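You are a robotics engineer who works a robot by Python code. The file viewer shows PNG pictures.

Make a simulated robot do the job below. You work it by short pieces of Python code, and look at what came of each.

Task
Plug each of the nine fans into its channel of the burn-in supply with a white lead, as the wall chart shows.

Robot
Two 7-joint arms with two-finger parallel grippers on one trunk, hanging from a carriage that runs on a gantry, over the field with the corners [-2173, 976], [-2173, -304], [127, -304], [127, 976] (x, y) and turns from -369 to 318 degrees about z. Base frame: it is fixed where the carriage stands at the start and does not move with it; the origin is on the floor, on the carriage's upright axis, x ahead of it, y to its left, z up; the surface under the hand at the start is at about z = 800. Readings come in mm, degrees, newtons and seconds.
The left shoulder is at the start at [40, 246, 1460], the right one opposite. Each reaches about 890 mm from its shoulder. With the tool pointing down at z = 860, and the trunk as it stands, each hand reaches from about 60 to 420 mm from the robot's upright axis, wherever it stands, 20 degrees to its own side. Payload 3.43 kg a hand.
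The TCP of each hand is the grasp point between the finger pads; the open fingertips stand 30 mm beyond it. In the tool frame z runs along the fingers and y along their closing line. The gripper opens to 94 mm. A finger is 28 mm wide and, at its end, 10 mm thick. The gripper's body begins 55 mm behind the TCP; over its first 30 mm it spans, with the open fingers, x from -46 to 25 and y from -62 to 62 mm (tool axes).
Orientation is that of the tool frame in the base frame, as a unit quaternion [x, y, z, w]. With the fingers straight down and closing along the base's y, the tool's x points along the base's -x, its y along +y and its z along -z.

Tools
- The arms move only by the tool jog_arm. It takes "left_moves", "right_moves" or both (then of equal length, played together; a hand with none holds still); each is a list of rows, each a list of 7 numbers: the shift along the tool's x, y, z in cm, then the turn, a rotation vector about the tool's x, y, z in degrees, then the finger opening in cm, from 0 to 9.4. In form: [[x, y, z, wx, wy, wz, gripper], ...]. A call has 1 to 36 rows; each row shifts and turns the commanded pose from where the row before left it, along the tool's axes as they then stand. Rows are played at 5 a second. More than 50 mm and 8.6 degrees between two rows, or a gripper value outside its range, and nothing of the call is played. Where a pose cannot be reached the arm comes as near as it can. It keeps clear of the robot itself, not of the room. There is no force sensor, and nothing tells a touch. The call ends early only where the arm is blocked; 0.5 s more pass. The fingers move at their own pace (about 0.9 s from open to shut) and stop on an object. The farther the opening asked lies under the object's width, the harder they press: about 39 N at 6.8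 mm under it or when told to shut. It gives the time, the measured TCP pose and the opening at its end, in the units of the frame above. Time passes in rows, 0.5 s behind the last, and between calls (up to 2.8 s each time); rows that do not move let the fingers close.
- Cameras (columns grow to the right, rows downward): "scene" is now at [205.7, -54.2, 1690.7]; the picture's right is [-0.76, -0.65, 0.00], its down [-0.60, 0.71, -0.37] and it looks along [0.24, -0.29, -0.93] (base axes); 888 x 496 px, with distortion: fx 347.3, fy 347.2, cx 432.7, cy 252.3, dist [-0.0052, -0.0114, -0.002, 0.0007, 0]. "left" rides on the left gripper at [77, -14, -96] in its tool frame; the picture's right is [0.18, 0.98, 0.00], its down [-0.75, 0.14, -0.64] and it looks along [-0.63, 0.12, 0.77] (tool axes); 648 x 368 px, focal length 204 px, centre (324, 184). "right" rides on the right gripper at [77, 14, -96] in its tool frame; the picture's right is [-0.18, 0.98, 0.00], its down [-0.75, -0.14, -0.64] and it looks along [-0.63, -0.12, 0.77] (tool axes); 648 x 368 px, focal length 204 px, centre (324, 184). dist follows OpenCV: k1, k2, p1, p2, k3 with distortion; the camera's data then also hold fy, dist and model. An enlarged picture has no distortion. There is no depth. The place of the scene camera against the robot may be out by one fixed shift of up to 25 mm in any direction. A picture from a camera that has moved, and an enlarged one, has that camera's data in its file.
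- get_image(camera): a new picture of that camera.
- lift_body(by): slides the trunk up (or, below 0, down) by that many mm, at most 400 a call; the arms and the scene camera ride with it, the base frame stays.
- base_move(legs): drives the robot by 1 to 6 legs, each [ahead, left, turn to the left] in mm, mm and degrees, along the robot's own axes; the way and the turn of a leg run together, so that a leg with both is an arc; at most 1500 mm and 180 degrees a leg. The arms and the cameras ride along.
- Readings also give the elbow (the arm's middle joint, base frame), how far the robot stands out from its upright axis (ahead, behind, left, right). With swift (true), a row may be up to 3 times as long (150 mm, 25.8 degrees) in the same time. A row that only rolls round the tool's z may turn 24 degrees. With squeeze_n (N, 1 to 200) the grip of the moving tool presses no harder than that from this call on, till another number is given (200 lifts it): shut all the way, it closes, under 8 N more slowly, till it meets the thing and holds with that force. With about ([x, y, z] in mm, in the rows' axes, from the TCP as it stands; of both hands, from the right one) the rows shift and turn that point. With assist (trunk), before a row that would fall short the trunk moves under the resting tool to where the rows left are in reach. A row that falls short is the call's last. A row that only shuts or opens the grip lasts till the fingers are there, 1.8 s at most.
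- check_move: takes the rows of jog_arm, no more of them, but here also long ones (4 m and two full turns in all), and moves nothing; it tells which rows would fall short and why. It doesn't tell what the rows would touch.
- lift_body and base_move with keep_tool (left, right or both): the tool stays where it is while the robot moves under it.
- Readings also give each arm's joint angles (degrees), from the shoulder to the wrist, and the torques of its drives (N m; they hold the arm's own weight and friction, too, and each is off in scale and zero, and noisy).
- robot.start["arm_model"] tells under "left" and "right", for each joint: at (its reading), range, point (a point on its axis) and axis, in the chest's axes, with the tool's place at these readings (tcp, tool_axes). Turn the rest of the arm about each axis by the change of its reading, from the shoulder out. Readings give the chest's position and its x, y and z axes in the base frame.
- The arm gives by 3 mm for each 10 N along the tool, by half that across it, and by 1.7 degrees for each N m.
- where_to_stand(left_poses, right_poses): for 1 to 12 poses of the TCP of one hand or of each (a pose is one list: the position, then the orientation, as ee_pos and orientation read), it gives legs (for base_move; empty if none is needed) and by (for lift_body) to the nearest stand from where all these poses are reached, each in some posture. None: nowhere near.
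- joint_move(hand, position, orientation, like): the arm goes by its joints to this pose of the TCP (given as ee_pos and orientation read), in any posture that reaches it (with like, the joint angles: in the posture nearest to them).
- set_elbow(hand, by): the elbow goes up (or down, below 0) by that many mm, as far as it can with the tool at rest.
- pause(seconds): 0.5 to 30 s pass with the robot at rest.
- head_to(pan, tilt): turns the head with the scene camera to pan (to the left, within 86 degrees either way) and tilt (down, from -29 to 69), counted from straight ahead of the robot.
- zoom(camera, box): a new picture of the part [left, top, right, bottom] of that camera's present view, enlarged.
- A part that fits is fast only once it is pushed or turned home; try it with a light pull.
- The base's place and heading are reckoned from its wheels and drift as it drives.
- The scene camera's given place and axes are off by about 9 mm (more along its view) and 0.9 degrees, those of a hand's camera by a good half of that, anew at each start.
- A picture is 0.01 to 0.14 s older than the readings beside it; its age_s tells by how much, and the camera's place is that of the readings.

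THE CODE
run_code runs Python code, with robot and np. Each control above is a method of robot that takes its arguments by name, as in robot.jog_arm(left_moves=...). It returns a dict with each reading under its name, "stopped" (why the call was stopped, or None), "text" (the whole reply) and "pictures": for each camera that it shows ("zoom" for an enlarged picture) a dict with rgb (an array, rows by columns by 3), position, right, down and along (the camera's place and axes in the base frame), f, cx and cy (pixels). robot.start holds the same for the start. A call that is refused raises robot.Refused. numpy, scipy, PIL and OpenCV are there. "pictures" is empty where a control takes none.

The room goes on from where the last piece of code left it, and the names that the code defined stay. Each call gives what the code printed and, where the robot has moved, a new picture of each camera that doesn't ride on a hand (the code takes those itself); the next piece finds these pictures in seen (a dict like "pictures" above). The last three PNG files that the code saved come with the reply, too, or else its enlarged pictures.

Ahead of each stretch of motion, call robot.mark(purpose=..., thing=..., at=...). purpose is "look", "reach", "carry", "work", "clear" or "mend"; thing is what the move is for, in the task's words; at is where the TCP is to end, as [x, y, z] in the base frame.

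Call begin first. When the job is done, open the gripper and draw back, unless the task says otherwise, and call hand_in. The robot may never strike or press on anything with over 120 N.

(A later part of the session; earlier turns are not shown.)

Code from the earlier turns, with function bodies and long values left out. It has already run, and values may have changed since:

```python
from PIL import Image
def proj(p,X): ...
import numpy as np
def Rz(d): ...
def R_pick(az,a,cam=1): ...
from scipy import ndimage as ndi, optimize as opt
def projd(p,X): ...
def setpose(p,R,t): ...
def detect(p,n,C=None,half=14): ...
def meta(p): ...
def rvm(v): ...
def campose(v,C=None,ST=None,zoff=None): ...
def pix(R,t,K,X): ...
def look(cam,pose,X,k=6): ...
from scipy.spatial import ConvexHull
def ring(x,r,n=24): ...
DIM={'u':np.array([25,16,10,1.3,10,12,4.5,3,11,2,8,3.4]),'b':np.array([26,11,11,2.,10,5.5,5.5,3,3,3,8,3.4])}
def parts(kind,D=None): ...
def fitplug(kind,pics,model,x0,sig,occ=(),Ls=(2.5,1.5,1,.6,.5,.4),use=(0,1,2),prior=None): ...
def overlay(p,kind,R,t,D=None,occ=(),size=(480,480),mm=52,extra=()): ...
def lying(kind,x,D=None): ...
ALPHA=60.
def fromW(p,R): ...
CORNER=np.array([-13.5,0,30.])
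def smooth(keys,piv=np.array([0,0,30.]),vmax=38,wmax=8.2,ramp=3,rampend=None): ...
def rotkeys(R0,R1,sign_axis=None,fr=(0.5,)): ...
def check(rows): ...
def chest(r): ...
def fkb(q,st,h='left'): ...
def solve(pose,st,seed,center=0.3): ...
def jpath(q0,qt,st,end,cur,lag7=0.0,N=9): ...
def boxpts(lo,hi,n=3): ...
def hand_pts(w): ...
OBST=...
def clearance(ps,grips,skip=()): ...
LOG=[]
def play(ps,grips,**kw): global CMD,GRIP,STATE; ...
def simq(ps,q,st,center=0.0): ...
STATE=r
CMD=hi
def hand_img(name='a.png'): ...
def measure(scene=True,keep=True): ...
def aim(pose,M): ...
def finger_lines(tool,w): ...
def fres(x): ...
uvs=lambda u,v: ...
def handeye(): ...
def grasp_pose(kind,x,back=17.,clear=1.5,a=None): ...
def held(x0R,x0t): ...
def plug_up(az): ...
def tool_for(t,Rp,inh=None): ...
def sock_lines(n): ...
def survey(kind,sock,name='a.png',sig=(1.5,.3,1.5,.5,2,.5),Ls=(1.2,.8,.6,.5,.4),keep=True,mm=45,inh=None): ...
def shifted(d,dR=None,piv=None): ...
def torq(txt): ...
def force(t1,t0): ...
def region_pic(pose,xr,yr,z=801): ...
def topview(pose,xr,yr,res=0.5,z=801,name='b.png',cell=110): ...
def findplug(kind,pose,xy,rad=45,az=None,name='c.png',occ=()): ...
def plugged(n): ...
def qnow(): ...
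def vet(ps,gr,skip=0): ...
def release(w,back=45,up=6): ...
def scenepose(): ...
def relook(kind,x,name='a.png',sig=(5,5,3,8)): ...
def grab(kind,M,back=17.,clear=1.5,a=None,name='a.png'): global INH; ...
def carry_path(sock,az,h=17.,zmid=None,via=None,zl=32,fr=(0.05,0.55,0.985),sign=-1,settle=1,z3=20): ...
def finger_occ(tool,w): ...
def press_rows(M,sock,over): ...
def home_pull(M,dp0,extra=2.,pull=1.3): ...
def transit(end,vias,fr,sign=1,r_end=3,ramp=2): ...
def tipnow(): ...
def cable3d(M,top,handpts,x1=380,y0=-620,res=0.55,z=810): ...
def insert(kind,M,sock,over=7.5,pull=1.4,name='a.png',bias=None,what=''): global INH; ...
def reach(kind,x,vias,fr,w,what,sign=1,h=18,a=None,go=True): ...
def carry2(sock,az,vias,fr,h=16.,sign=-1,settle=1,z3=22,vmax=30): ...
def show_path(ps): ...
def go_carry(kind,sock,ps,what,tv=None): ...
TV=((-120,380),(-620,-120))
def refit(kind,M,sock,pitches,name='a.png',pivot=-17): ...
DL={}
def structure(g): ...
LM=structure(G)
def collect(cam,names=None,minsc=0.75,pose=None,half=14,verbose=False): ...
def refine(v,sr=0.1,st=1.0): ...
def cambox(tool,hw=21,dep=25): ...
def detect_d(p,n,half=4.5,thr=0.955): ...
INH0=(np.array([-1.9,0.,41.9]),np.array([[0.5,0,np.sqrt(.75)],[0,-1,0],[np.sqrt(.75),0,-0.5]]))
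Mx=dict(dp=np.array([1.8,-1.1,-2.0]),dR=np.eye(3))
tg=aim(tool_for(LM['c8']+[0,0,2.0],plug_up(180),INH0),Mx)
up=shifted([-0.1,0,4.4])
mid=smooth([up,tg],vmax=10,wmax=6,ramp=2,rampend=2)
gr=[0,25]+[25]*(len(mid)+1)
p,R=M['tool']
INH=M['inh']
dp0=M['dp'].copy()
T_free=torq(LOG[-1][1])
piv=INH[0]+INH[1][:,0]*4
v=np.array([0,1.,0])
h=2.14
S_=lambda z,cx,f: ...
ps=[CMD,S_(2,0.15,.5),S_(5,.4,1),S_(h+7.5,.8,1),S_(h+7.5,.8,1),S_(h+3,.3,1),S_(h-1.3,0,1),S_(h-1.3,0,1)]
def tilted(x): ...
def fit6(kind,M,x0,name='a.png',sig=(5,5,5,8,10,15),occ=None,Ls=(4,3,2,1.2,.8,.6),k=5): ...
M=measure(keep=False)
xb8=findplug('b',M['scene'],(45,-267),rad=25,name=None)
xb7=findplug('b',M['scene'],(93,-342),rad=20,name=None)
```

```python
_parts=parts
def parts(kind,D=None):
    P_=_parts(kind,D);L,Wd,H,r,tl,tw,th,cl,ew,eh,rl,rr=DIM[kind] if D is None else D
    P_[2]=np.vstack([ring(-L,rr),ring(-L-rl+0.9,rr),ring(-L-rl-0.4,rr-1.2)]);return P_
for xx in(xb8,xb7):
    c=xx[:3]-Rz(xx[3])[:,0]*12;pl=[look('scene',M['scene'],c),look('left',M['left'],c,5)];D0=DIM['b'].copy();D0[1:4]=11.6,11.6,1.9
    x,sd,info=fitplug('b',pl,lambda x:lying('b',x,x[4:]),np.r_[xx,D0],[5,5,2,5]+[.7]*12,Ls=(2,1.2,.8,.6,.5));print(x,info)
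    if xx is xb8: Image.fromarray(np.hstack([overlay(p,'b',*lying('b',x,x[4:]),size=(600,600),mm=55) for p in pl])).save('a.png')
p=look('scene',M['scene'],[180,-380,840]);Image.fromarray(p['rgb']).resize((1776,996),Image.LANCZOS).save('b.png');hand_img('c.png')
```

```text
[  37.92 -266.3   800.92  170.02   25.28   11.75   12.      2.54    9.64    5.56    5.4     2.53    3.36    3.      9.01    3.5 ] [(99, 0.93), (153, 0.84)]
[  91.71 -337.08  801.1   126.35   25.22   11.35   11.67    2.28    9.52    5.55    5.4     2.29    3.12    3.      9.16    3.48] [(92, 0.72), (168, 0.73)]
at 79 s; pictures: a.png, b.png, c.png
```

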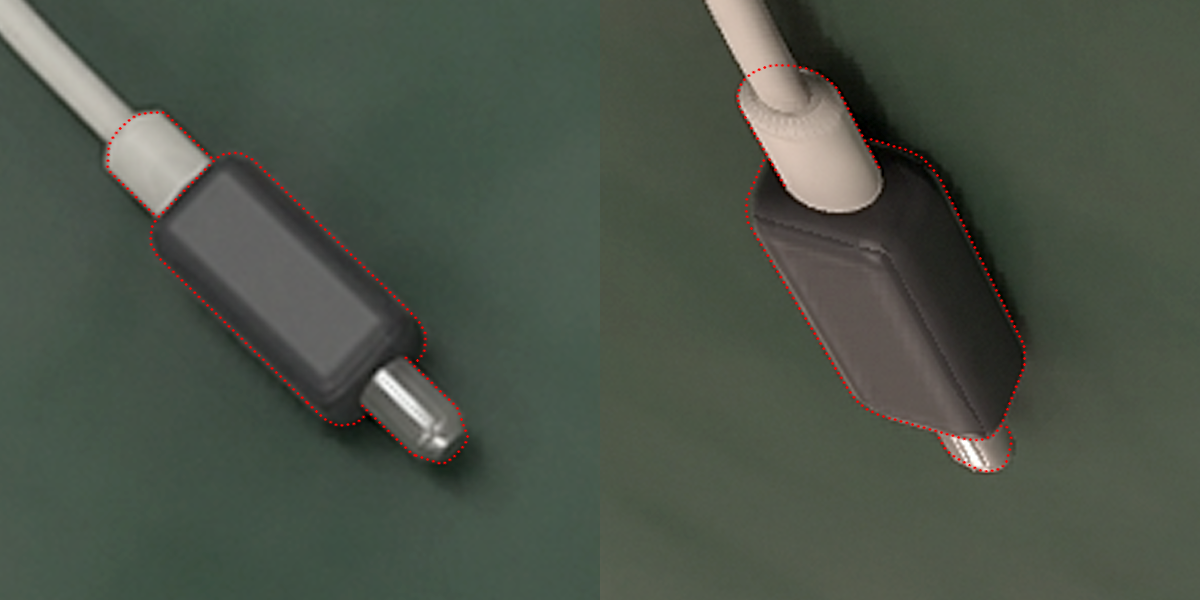

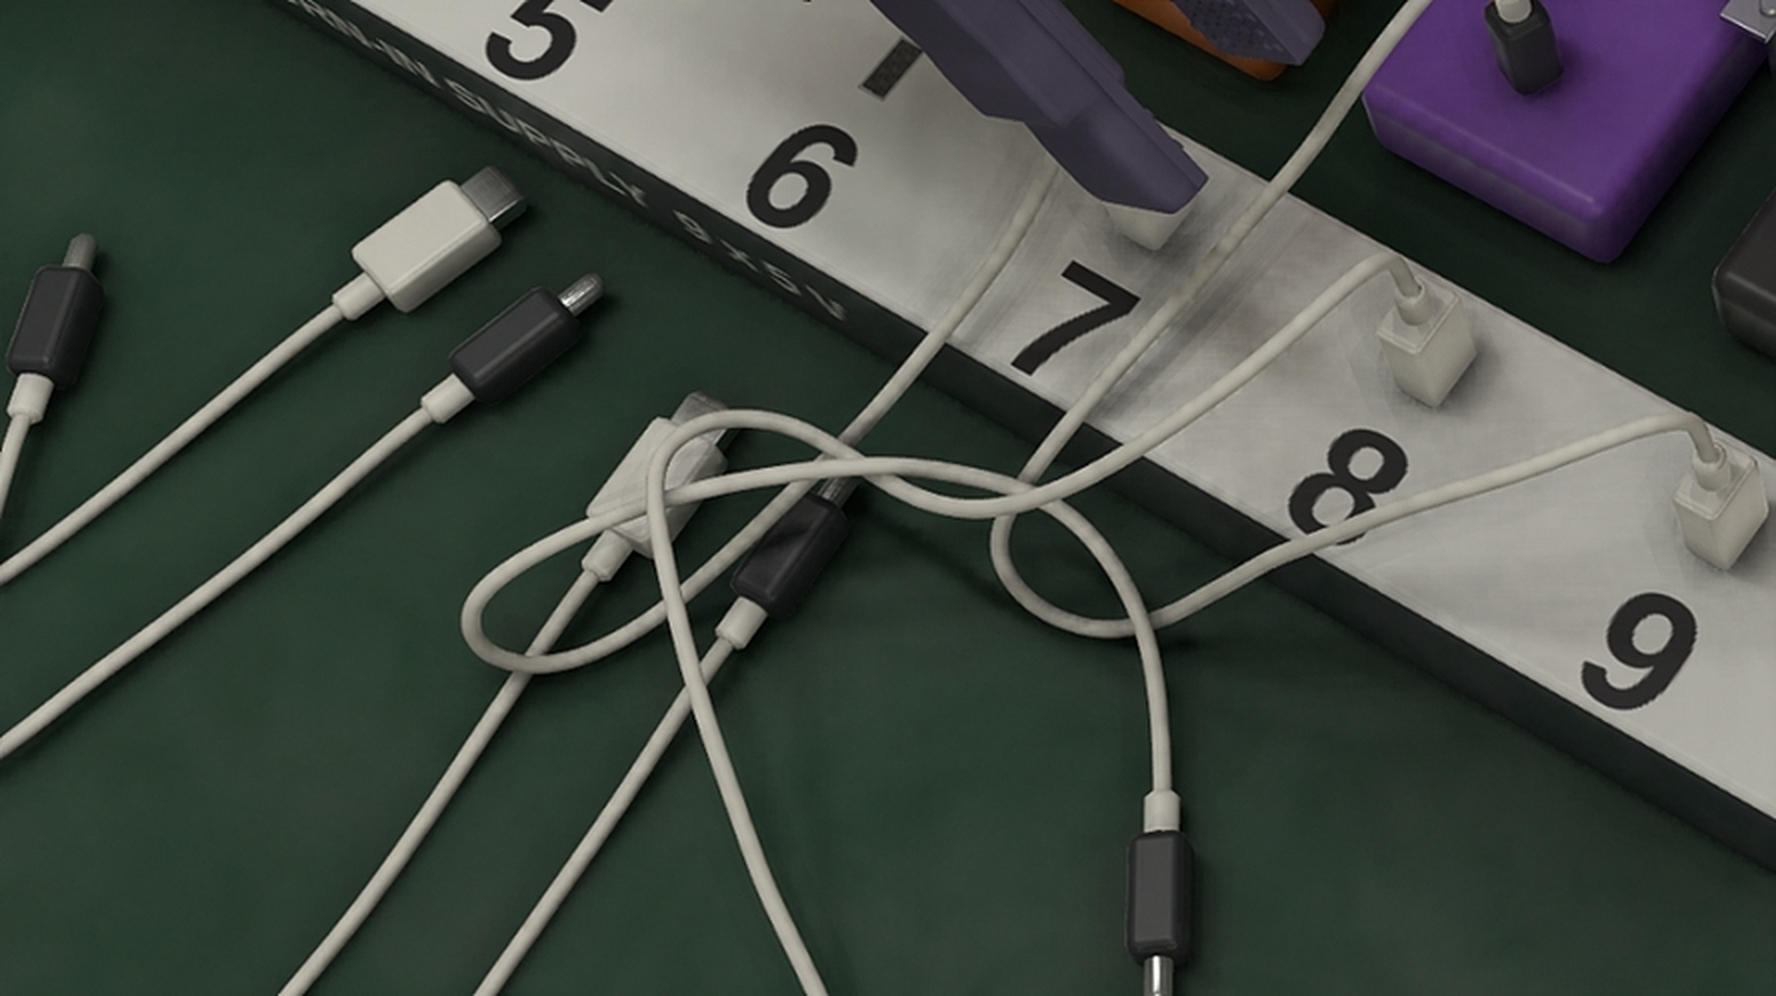

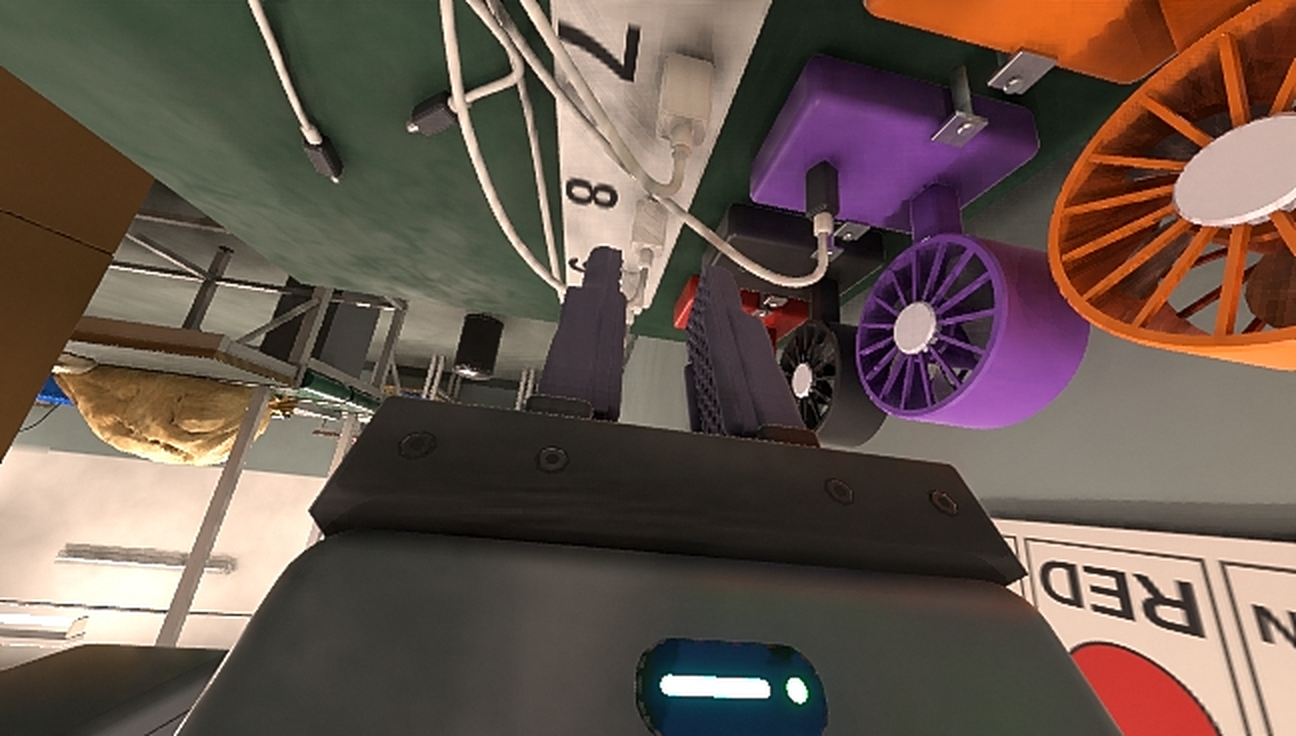

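```python
DIM['b']=np.array([25.3,11.6,11.8,2.4,9.55,5.5,5.5,2.4,3.25,3,9.0,3.49]);DIM['u'][10]=8.8
def grasp_pose(kind,x,back=16.2,clear=1.0,a=None):
    R=R_pick(x[3],a or ALPHA);u=Rz(x[3])[:,0];Pc=np.array([x[0],x[1],x[2]-DIM[kind][2]/2+clear])-back*u
    return Pc-R@CORNER,R
def reach(kind,x,vias,fr,w,what,sign=1,h=18,a=None,go=True,off=0.):
    pg,Rg=grasp_pose(kind,x,a=a);end=fromW(pg+[0,0,h]-Rz(x[3])[:,0]*off,Rg);B=end[0]+end[1]@[0,0,30.]
    vs=[v(B) if callable(v) else v for v in vias]
    ps=transit(end,vs,fr,sign)+[end];ok=vet(ps,w)
    if ok and go:
        robot.mark(purpose='reach',thing=what,at=fromW(pg,Rg)[0].tolist());play(ps,w);return relook(kind,x)
    return ps
def inhand_report(ti,Ri):
    c=Ri.T@(CORNER-ti);print('finger corner in plug axes (along, across, up)',c,'pitch',round(float(np.degrees(np.arctan2(Ri[0,0],Ri[2,0]))),1));return c
def grab(kind,M,back=16.2,clear=1.0,a=None,name='a.png',tol=1.3):
    global INH
    xh=M['x'];gp=grasp_pose(kind,xh,back,clear,a);tg=aim(gp,M);ps=smooth([CMD,tg],vmax=10,ramp=1,rampend=2)
    play(ps,GRIP)
    M2=measure(scene=False,keep=False);p,R=M2['tool'];x0=np.r_[p+R@(gp[1].T@(xh[:3]-gp[0])),xh[3]];occ=finger_occ(M2['tool'],GRIP+.8)
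    p1=look('left',M2['left'],x0[:3]-Rz(x0[3])[:,0]*12,4);x2,sd,info=fitplug(kind,[p1],lambda x:lying(kind,x),x0,[3,3,1.2,3],occ=occ,Ls=(2.5,1.5,1,.6,.5,.4))
    d=x2[:3]-x0[:3];print('left to go',d,sd,info)
    if np.abs(d[:2]).max()>tol or d[2]<-tol: d=np.clip(d,-3,3);tg=shifted(d);play([tg,tg],[GRIP,0])
    else: d=d*0;play([CMD],[0])
    INH=(R.T@(x2[:3]-d-p),R.T@Rz(x2[3]));INH[0][1]=0
    M2=measure(scene=False,keep=False);p,R=M2['tool'];t0=p+R@INH[0];md=held(R@INH[1],t0);occ=finger_occ(M2['tool'],STATE['left_grip_width']+.8)
    p1=look('left',M2['left'],t0);e,sd,info=fitplug(kind,[p1],md,np.zeros(6),[2,.5,.5,.5,1,2],occ=occ,Ls=(2,1.2,.8,.5,.4));Rp,tp,_=md(e)
    INH=(R.T@(tp-p),R.T@Rp);print('in hand',e,info,INH[0]);inhand_report(*INH)
    Image.fromarray(overlay(p1,kind,Rp,tp,occ=occ,size=(500,500),mm=60)).save(name)
M=reach('b',xb8,[[120,-350,950],lambda B:B+[6,-5,32]],(0.45,0.96),24,'barrel plug of the lead in channel 8',sign=-1)
hand_img('b.png')
```

```text
24 rows; every row is in reach {'finger': (19.1, 'table', 23), 'body': (33.5, 'table', 23), 'cam': (110.0, 'supply', 0)}
t 84.0 stopped None err [-1.65 -0.18  0.47] [0.11 0.12 0.37] grip 24.1 q [24.1, 66.2, -69.1, 81.0, -51.6, 44.4, 172.5] elbow [293.6, -109.8, 1214.7] chest z 1358.8
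landmarks (2, 0.29) (14, 0.57) tool - commanded [-0.13 -1.04 -0.16] [ 0.04 -0.02  0.37]
hand camera [  38.66 -266.21  802.27  170.2 ] [0.32 0.16 0.63 0.19] [(141, 0.87)] shift [0.58 0.02 1.47 0.04]
at 84 s; pictures: scene, a.png, b.png
```

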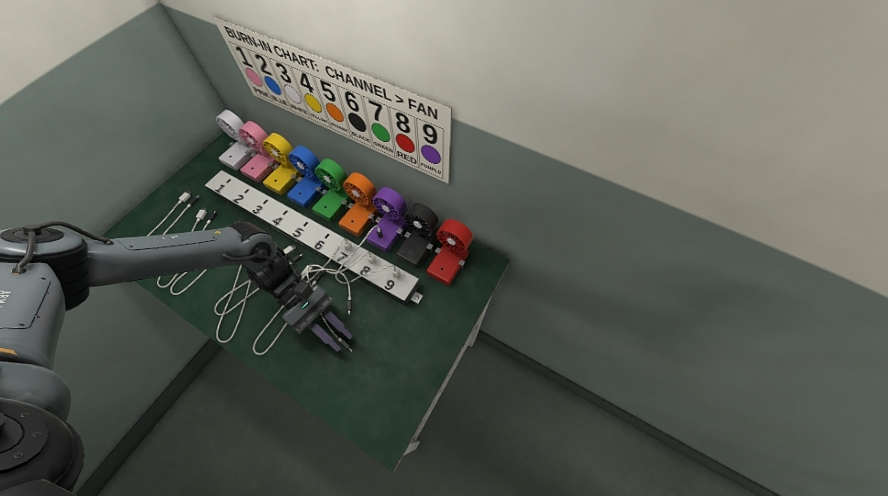

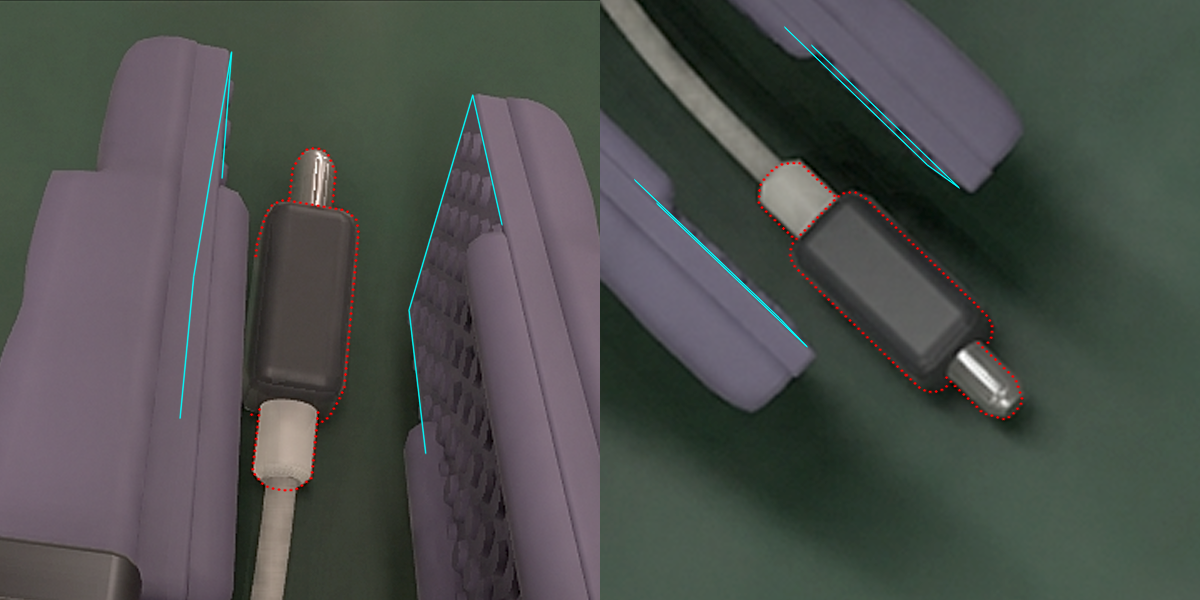

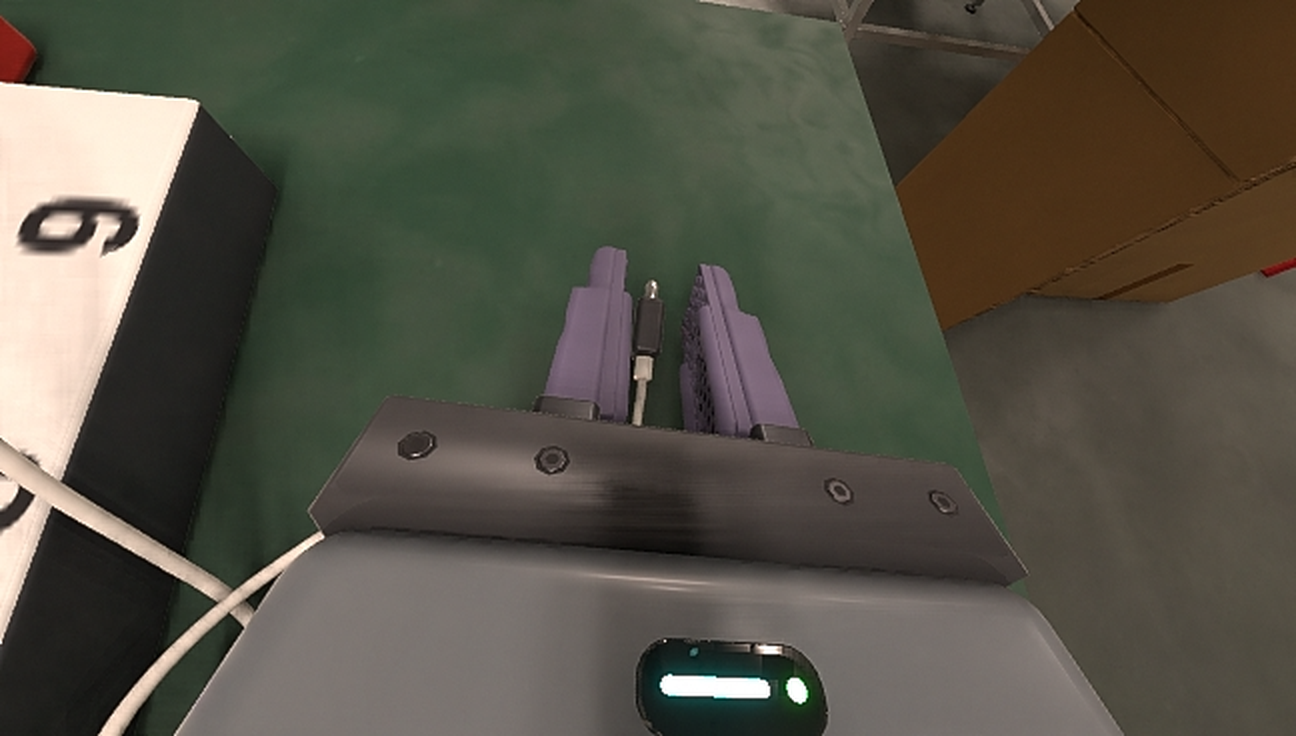

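```python
tg=aim(grasp_pose('b',M['x']),M);ok=vet(smooth([CMD,tg],vmax=10,ramp=1,rampend=2),24)
if ok:
    grab('b',M)
    ps=carry2('f9',-95,[lambda A,B:A+[-6,0,34],[-35,-325,880],[-52,-430,893]],(0.04,0.4,0.8),sign=1,vmax=22);show_path(ps);vet(ps,0,2)
    print(simq(ps,qnow(),chest(STATE))[::3].round())
```

```text
3 rows; every row is in reach {'finger': (2.7, 'table', 2), 'body': (17.0, 'table', 2), 'cam': (107.9, 'table', 2)}
t 85.1 stopped None err [-1.76 -0.56  0.13] [0.13 0.1  0.19] grip 24.1 q [22.8, 62.8, -66.8, 76.0, -55.7, 44.0, 167.8] elbow [281.3, -116.8, 1199.7] chest z 1358.3
landmarks (0, 0) None tool - commanded [-1.36 -0.23  0.24] [0.16 0.03 0.15]
left to go [-0.7   0.61 -0.15] [0.26 0.13 0.46 0.17] [(186, 0.73)]
t 86.0 stopped None err [-1.76 -0.66  0.13] [0.13 0.1  0.19] grip 11.0 q [22.9, 62.8, -66.9, 75.9, -55.7, 44.0, 167.8] elbow [281.3, -116.8, 1199.7] chest z 1358.3
landmarks (0, 0) None tool - commanded [-1.41 -0.39  0.24] [0.15 0.03 0.15]
in hand [ 0.08 -0.06  0.02  0.01  0.2   0.55] [(85, 0.69)] [-0.83  0.06 42.4 ]
finger corner in plug axes (along, across, up) [-17.05   0.22  -4.85] pitch 29.7
[[39, -264, 815], [35, -264, 835], [27, -267, 848], [14, -275, 857], [0, -285, 864], [-14, -297, 870], [-27, -311, 876], [-35, -326, 880], [-40, -342, 884], [-44, -360, 887], [-48, -379, 890], [-50, -399, 892], [-52, -419, 893], [-52, -439, 893], [-50, -462, 889], [-48, -484, 882], [-46, -505, 873], [-44, -523, 859], [-43, -530, 847], [-43, -531, 840], [-43, -531, 840]]
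21 rows; every row is in reach {'finger': (19.5, 'base9', 17), 'body': (29.7, 'plug_c9', 18), 'cam': (65.8, 'supply', 17)}
[[ 22.  65. -66.  80. -55.  43. 169.   0.]
 [ 24.  72. -62. 100. -53.  26. 171.   0.]
 [ 32.  68. -62. 110. -59.   6. 169.   0.]
 [ 40.  61. -64. 115. -66. -14. 162.   0.]
 [ 46.  54. -68. 114. -69. -32. 151.   0.]
 [ 48.  49. -71. 107. -60. -42. 132.   0.]
 [ 47.  47. -77.  99. -41. -46. 109.   0.]]
at 86 s; pictures: scene, a.png
```

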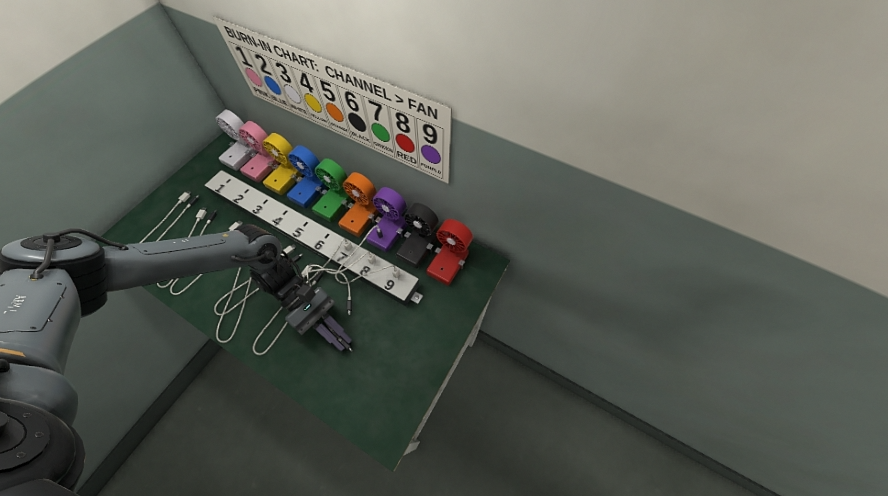

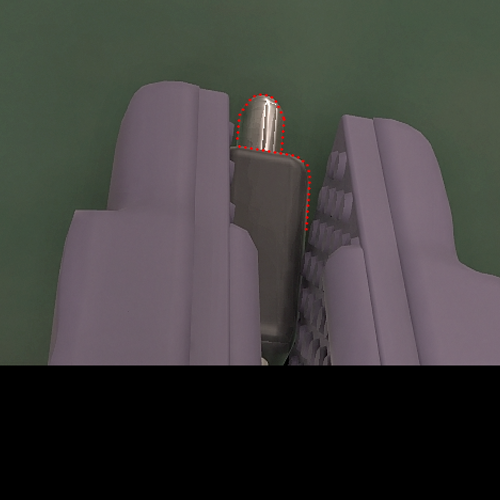

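```python
robot.mark(purpose='carry',thing='barrel plug of the channel 8 lead to the red fan',at=ps[-1][0].tolist())
rest=ps[11:];play(ps[:11],0);sp_=scenepose();topview(sp_,*TV,0.55,name='c.png',z=810);hand_img('b.png')
p=look('scene',sp_,[110,-380,840],4);Image.fromarray(p['rgb']).resize((1554,871),Image.LANCZOS).save('a.png')
```

```text
t 88.7 stopped None err [-1.49 -1.4   1.15] [ 0.33 -0.08  0.01] grip 11.0 q [43.6, 57.5, -65.4, 114.4, -68.4, -19.7, 159.8] elbow [265.7, -188.7, 1220.3] chest z 1357.2
at 89 s; pictures: scene, c.png, b.png, a.png
```

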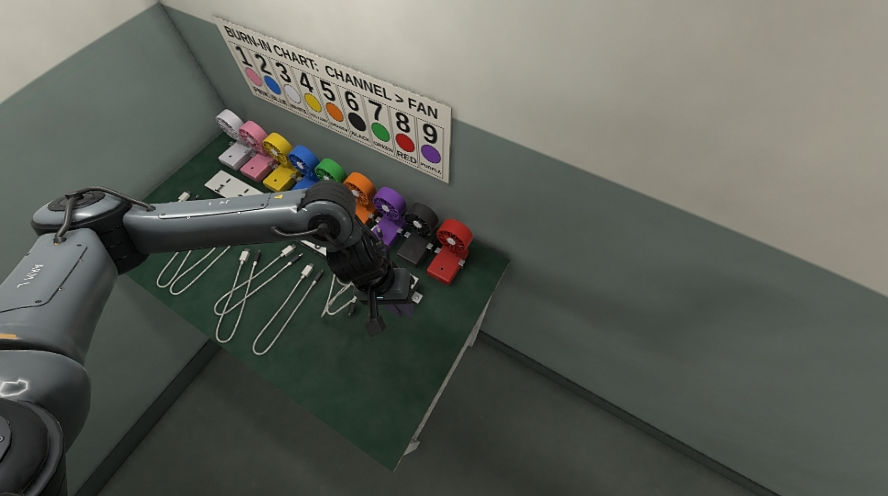

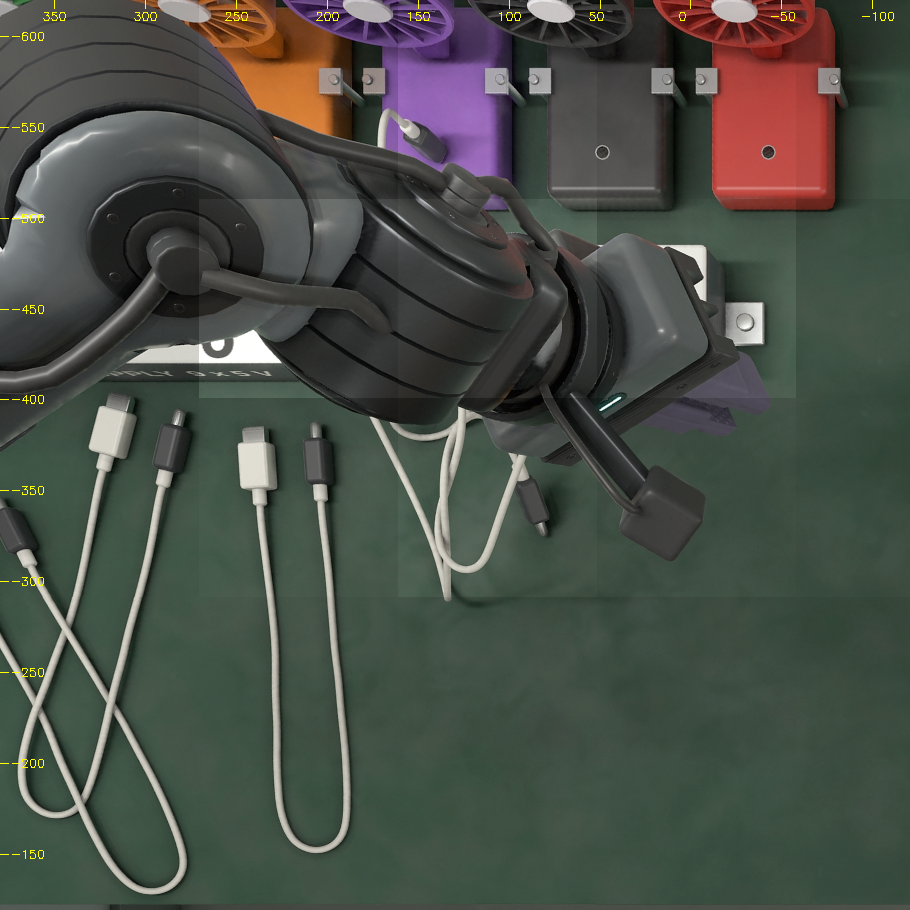

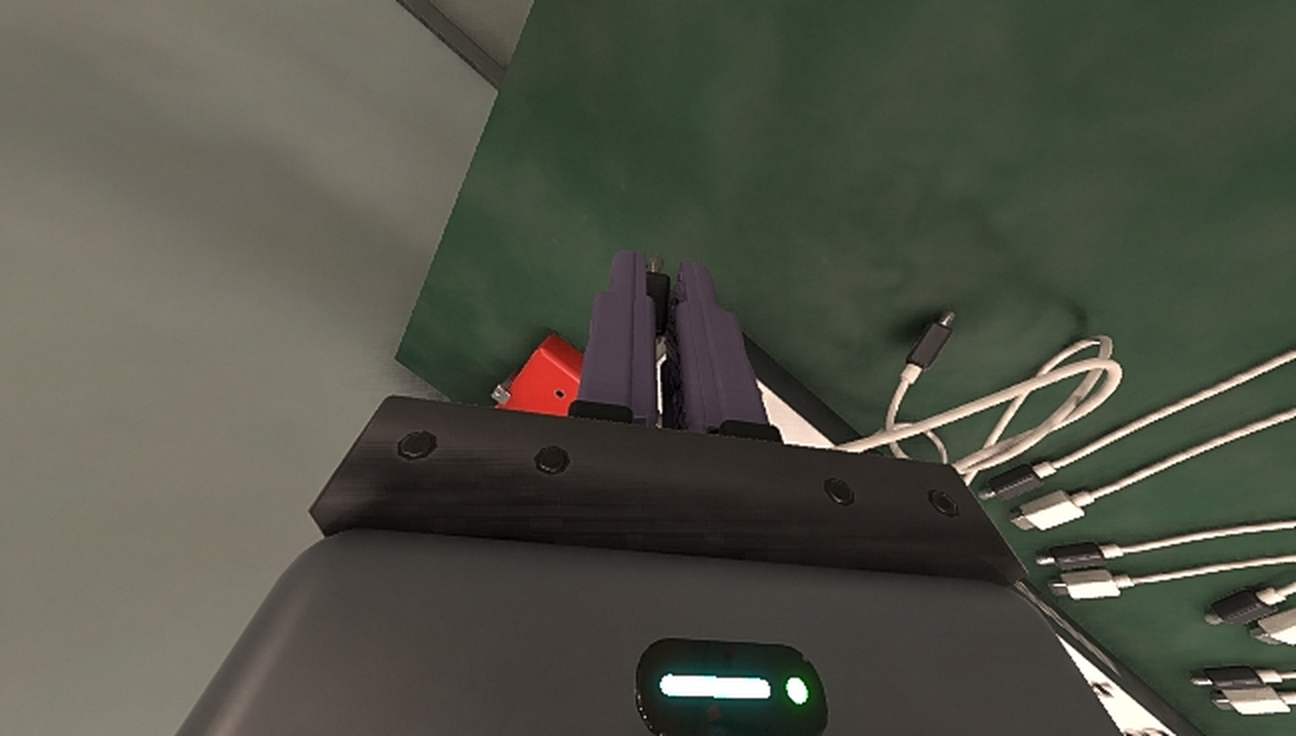

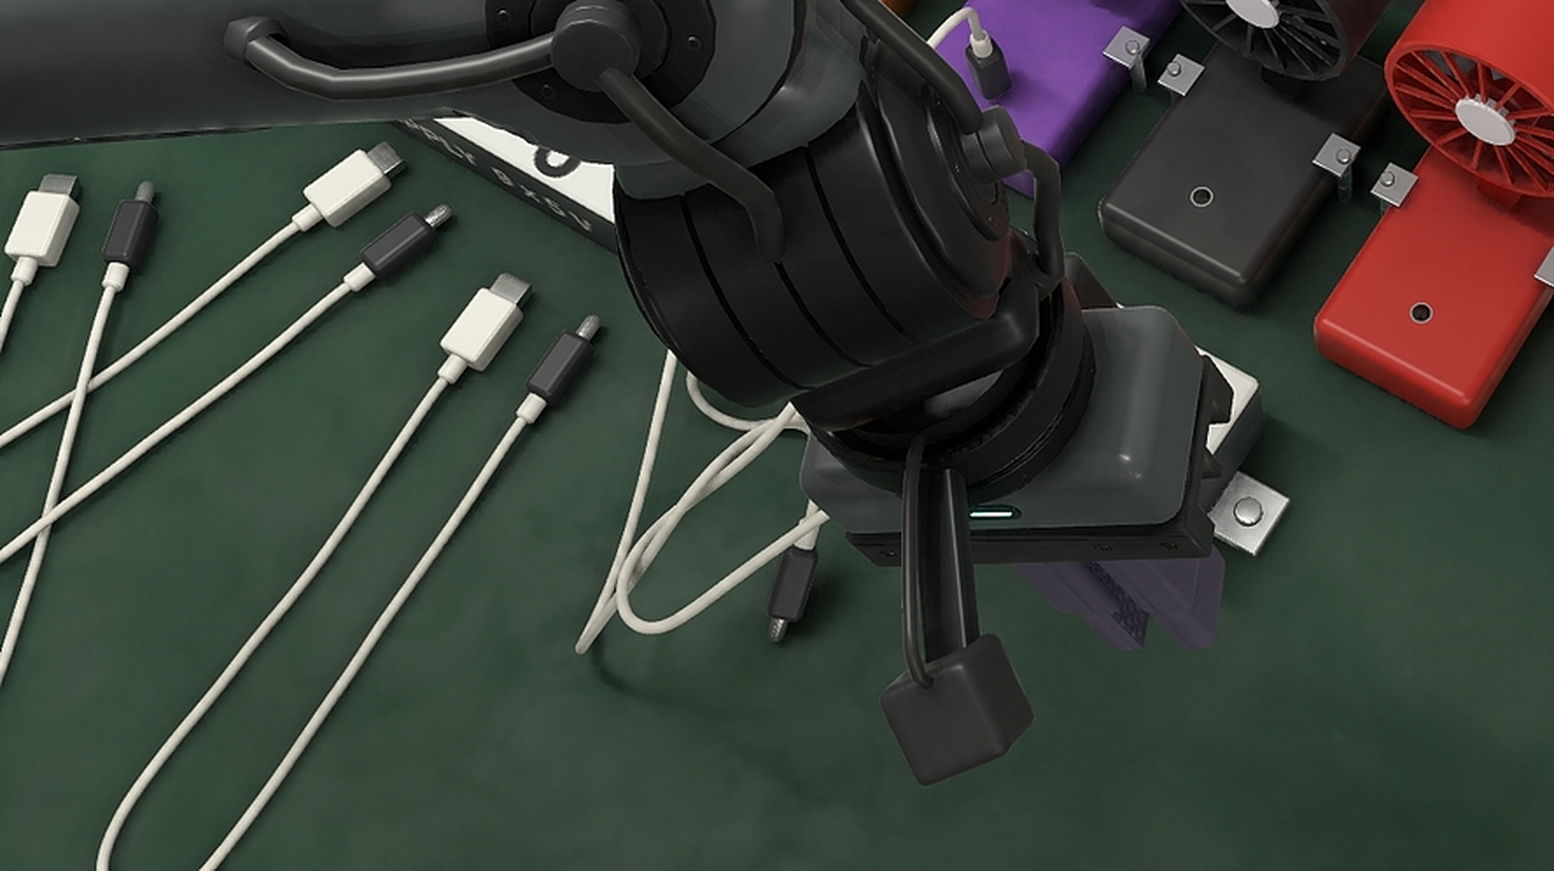

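```python
M=go_carry('b','f9',rest,'barrel plug of the channel 8 lead to the red fan')
```

```text
t 90.8 stopped None err [ 0.7   0.08 -0.25] [ 0.24 -0.    0.26] grip 11.0 q [47.0, 46.2, -78.2, 97.4, -39.1, -45.9, 108.0] elbow [213.7, -223.7, 1191.1] chest z 1360.4
landmarks (1, 0.01) (9, 0.53) tool - commanded [ 0.2   0.79 -1.  ] [ 0.22 -0.03  0.33]
fit [ 0.46 -0.09 -0.58  0.03  0.11 -0.04] [0.43 0.11 0.63 0.49 0.64 0.36] [(86, 0.67), (5, 0.6)]
tip - socket [0.4  0.36 4.9 ] face - socket [ 0.39  0.34 14.45] axis [  0.06   0.11 -57.3 ] width dir [-57.11   4.7   -0.06]
at 91 s; pictures: scene, a.png, b.png, c.png
```

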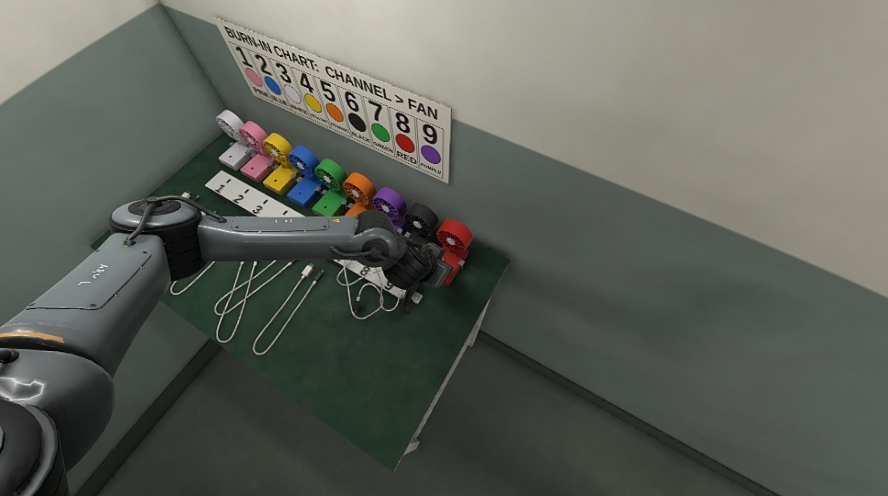

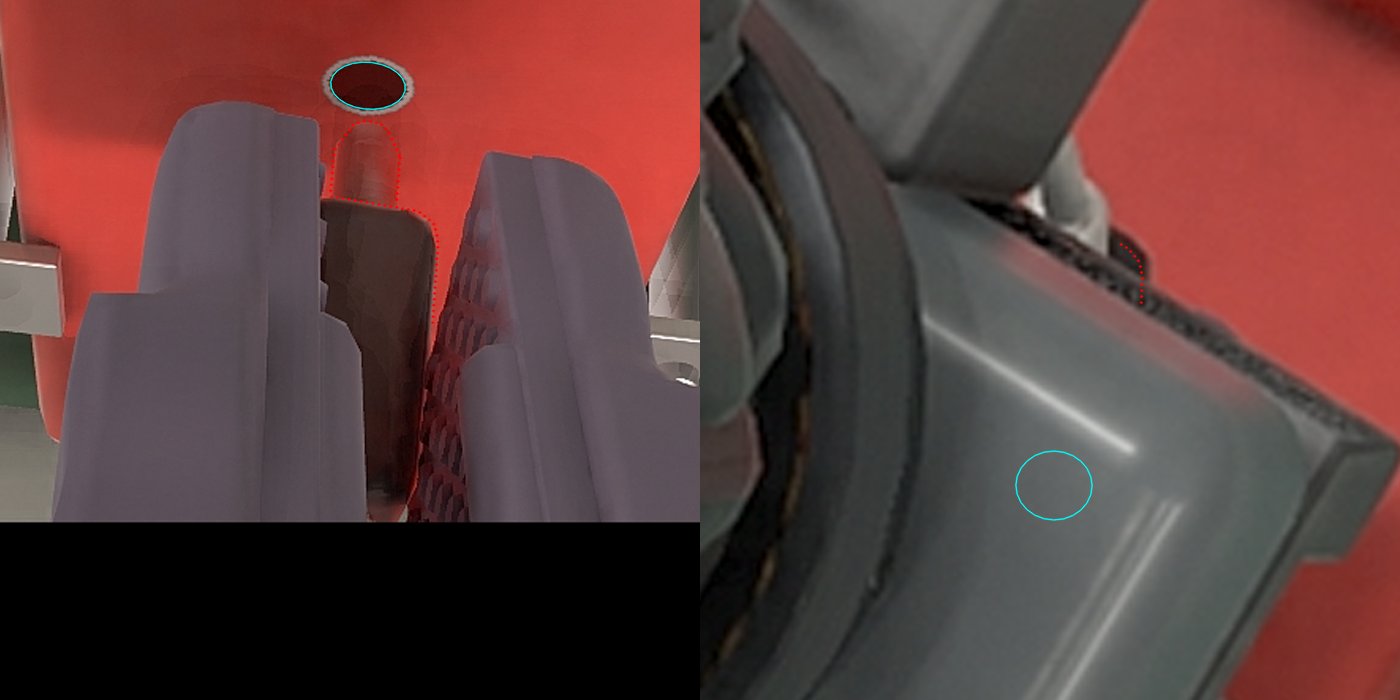

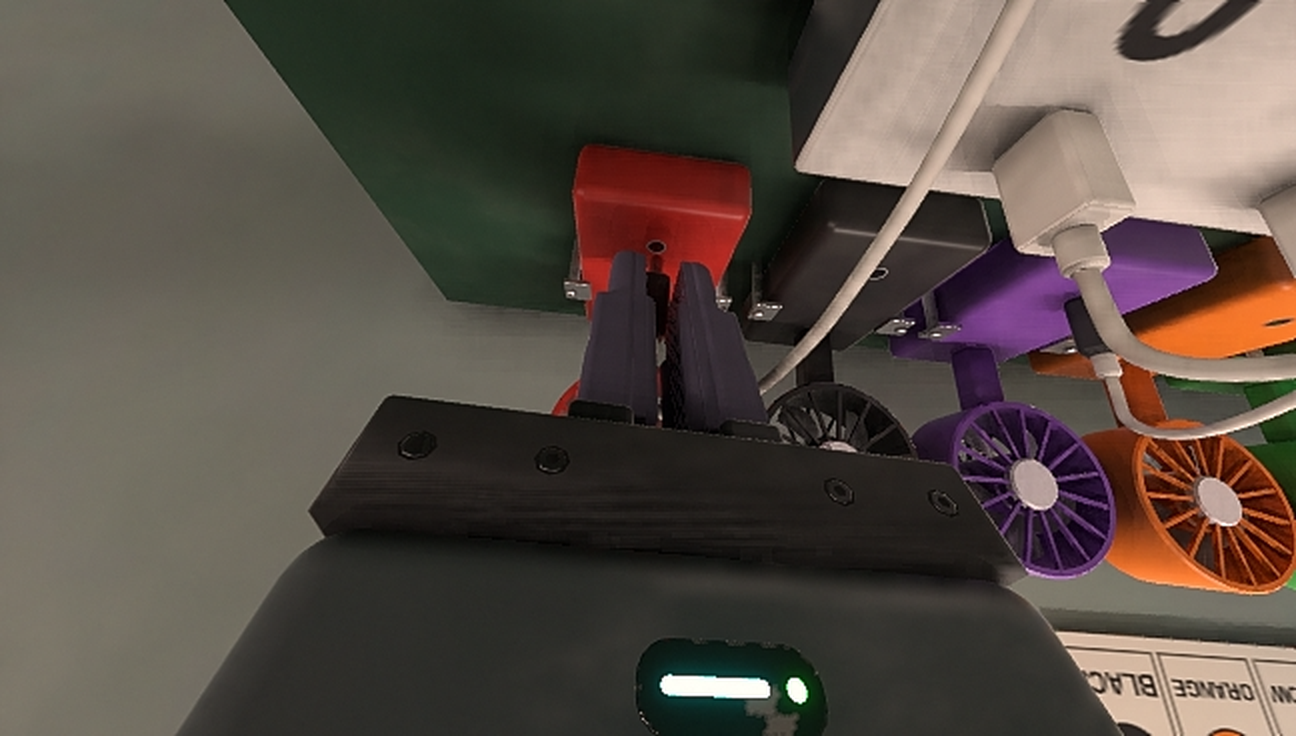

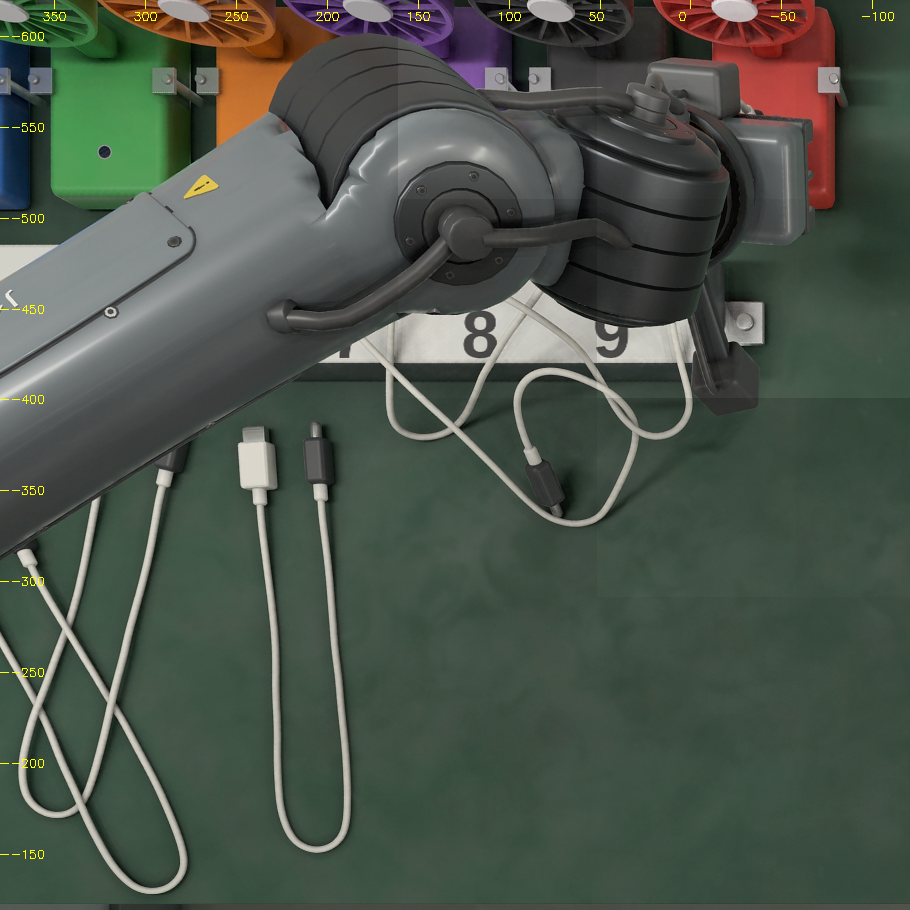

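```python
SEAT={'c9':plug_up(180),'c8':plug_up(180),'c7':plug_up(180),'f7':plug_up(-115)}
def seated_obs(cam,pose,verbose=True):
    out=[];full=setpose(robot.get_image(camera=cam)['pictures'][cam],*pose)
    for n,Rp in SEAT.items():
        kind='u' if n[0]=='c' else 'b';c=LM[n]+[0,0,15];uv=projd(full,c);dist=np.linalg.norm(c-pose[1])
        if uv is None or dist>230 or not(25<uv[0]<623 and 25<uv[1]<200):continue
        p=look(cam,pose,c,float(np.clip(dist/42,2,6)));vd=(c-pose[1])/dist;B=np.linalg.svd(vd[None])[2][[1,2,0]].T
        md=lambda e:(Rp,LM[n]+B@e,None);surf=ConvexHull(LM[n]+np.array([[x,y,z] for x in(-30,30) for y in(-30,30) for z in(-20,0.1)])).equations
        e,sd,info=fitplug(kind,[p],md,np.zeros(3),[3,3,1.5],occ=[surf],Ls=(3,2,1.2,.8,.5,.4),use=(0,2))
        if verbose: print('seated',n,e,info)
        if info and info[0][1]>0.55 and info[0][0]>40: LM['p'+n]=c;DL['p'+n]=c;out.append(('p'+n,meta(p),proj(p,c+B@e)))
    return out
_collect2=collect
def collect(cam,names=None,minsc=0.75,pose=None,half=14,verbose=False):
    out=_collect2(cam,names,minsc,pose,half,verbose)
    if cam=='left' and len(out)<4 and pose is not None: out+=seated_obs(cam,pose)
    return out
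def refine(v,sr=0.1,st=1.2):
    R0,t0=campose(v)
    if not len(v['names']): return R0,t0
    X=np.array([LM[n] for n in v['names']]);dist=np.linalg.norm(X-t0,axis=1);sg=np.array([np.hypot(0.25,{'d':0.12,'p':0.25}.get(n[0],0.04)*f/d_) for n,f,d_ in zip(v['names'],v['K'][:,0],dist)])
    f=lambda e:np.r_[((pix(R0@rvm(e[:3]),t0+e[3:],v['K'],X)-v['uv'])/sg[:,None]).ravel(),e[:3]/sr,e[3:]/st]
    r=opt.least_squares(f,opt.least_squares(f,np.zeros(6),loss='soft_l1').x,loss='cauchy',f_scale=2.5)
    v['e']=r.x;v['rms']=float(r.fun[:-6].std())
    return R0@rvm(r.x[:3]),t0+r.x[3:]
inh_grab=INH
M=survey('b','f9',sig=(1,.3,.6,.5,.7,.5),keep=False)
print(detect(look('left',M['left'],LM['f9']),'f9')[1:3])
```

```text
seated c9 [0.31 1.45 0.68] [(269, 0.53)]
landmarks (2, 0.02) (9, 0.52) tool - commanded [ 0.25  0.13 -1.51] [ 0.21 -0.03  0.31]
fit [ 0.16 -0.02 -0.14  0.03  0.11 -0.07] [0.3  0.09 0.43 0.49 0.54 0.36] [(85, 0.69), (5, 0.6)]
tip - socket [0.4  0.14 4.7 ] face - socket [ 0.39  0.12 14.25] axis [  0.09   0.1  -57.3 ] width dir [-57.11   4.72  -0.08]
(0.9153947234153748, array([6.53, 0.05]))
at 91 s; pictures: a.png
```

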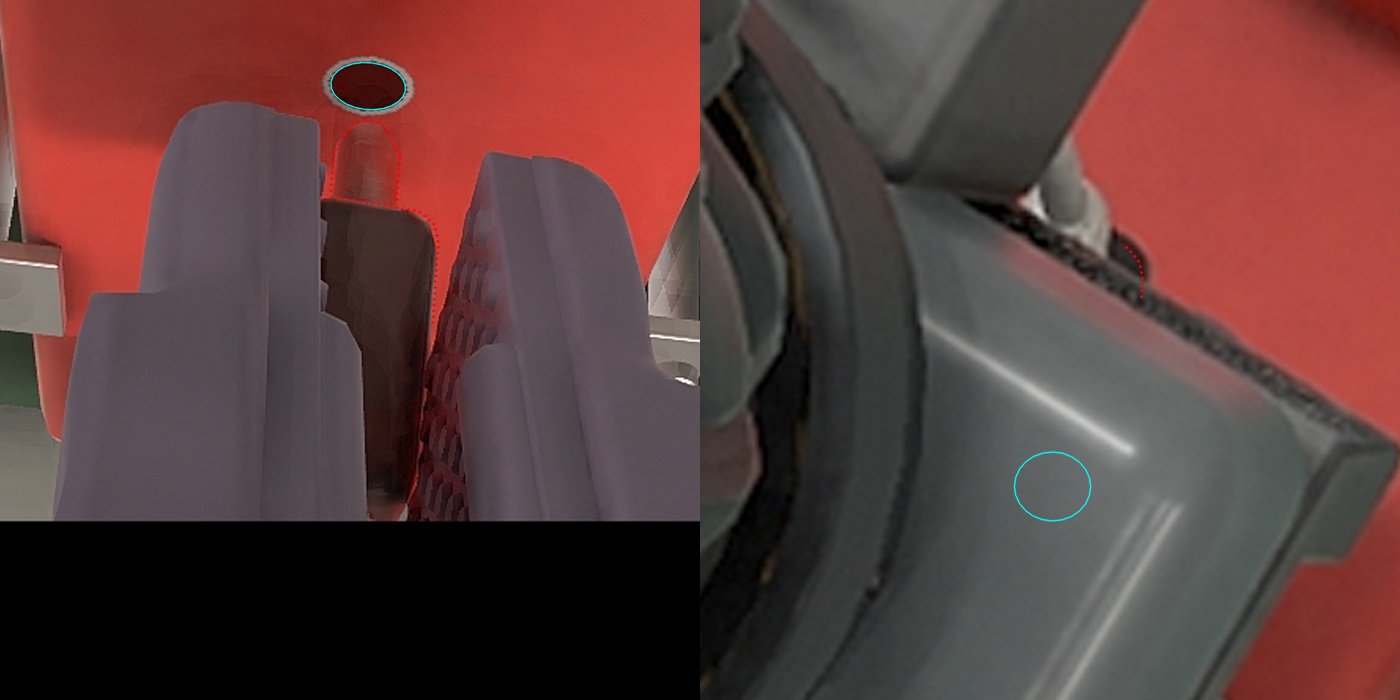

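```python
M=insert('b',M,'f9',over=7.,what='red fan')
```

```text
t 93.1 stopped None err [-0.63  0.01 -2.1 ] [ 0.3  -0.02  0.51] grip 10.8 q [45.9, 45.3, -78.7, 95.5, -36.4, -45.6, 106.0] elbow [211.1, -226.6, 1182.8] chest z 1360.2
force [-0.95 -0.56  2.75]
seated c9 [0.28 1.08 0.93] [(275, 0.65)]
landmarks (2, 0.34) (9, 0.52) tool - commanded [ 0.06 -0.23 -2.52] [ 0.28 -0.06  0.45]
fit [-0.02 -0.05  0.12  0.03  0.01 -0.03] [0.51 0.16 0.75 0.49 0.99 0.48] [(43, 0.74)]
tip - socket [-0.01  0.3  -8.97] face - socket [-0.04  0.27  0.58] axis [  0.15   0.16 -57.3 ] width dir [-57.11   4.6   -0.13]
give [-0.19 -0.37 -1.02]
at 93 s; pictures: scene, a.png
```

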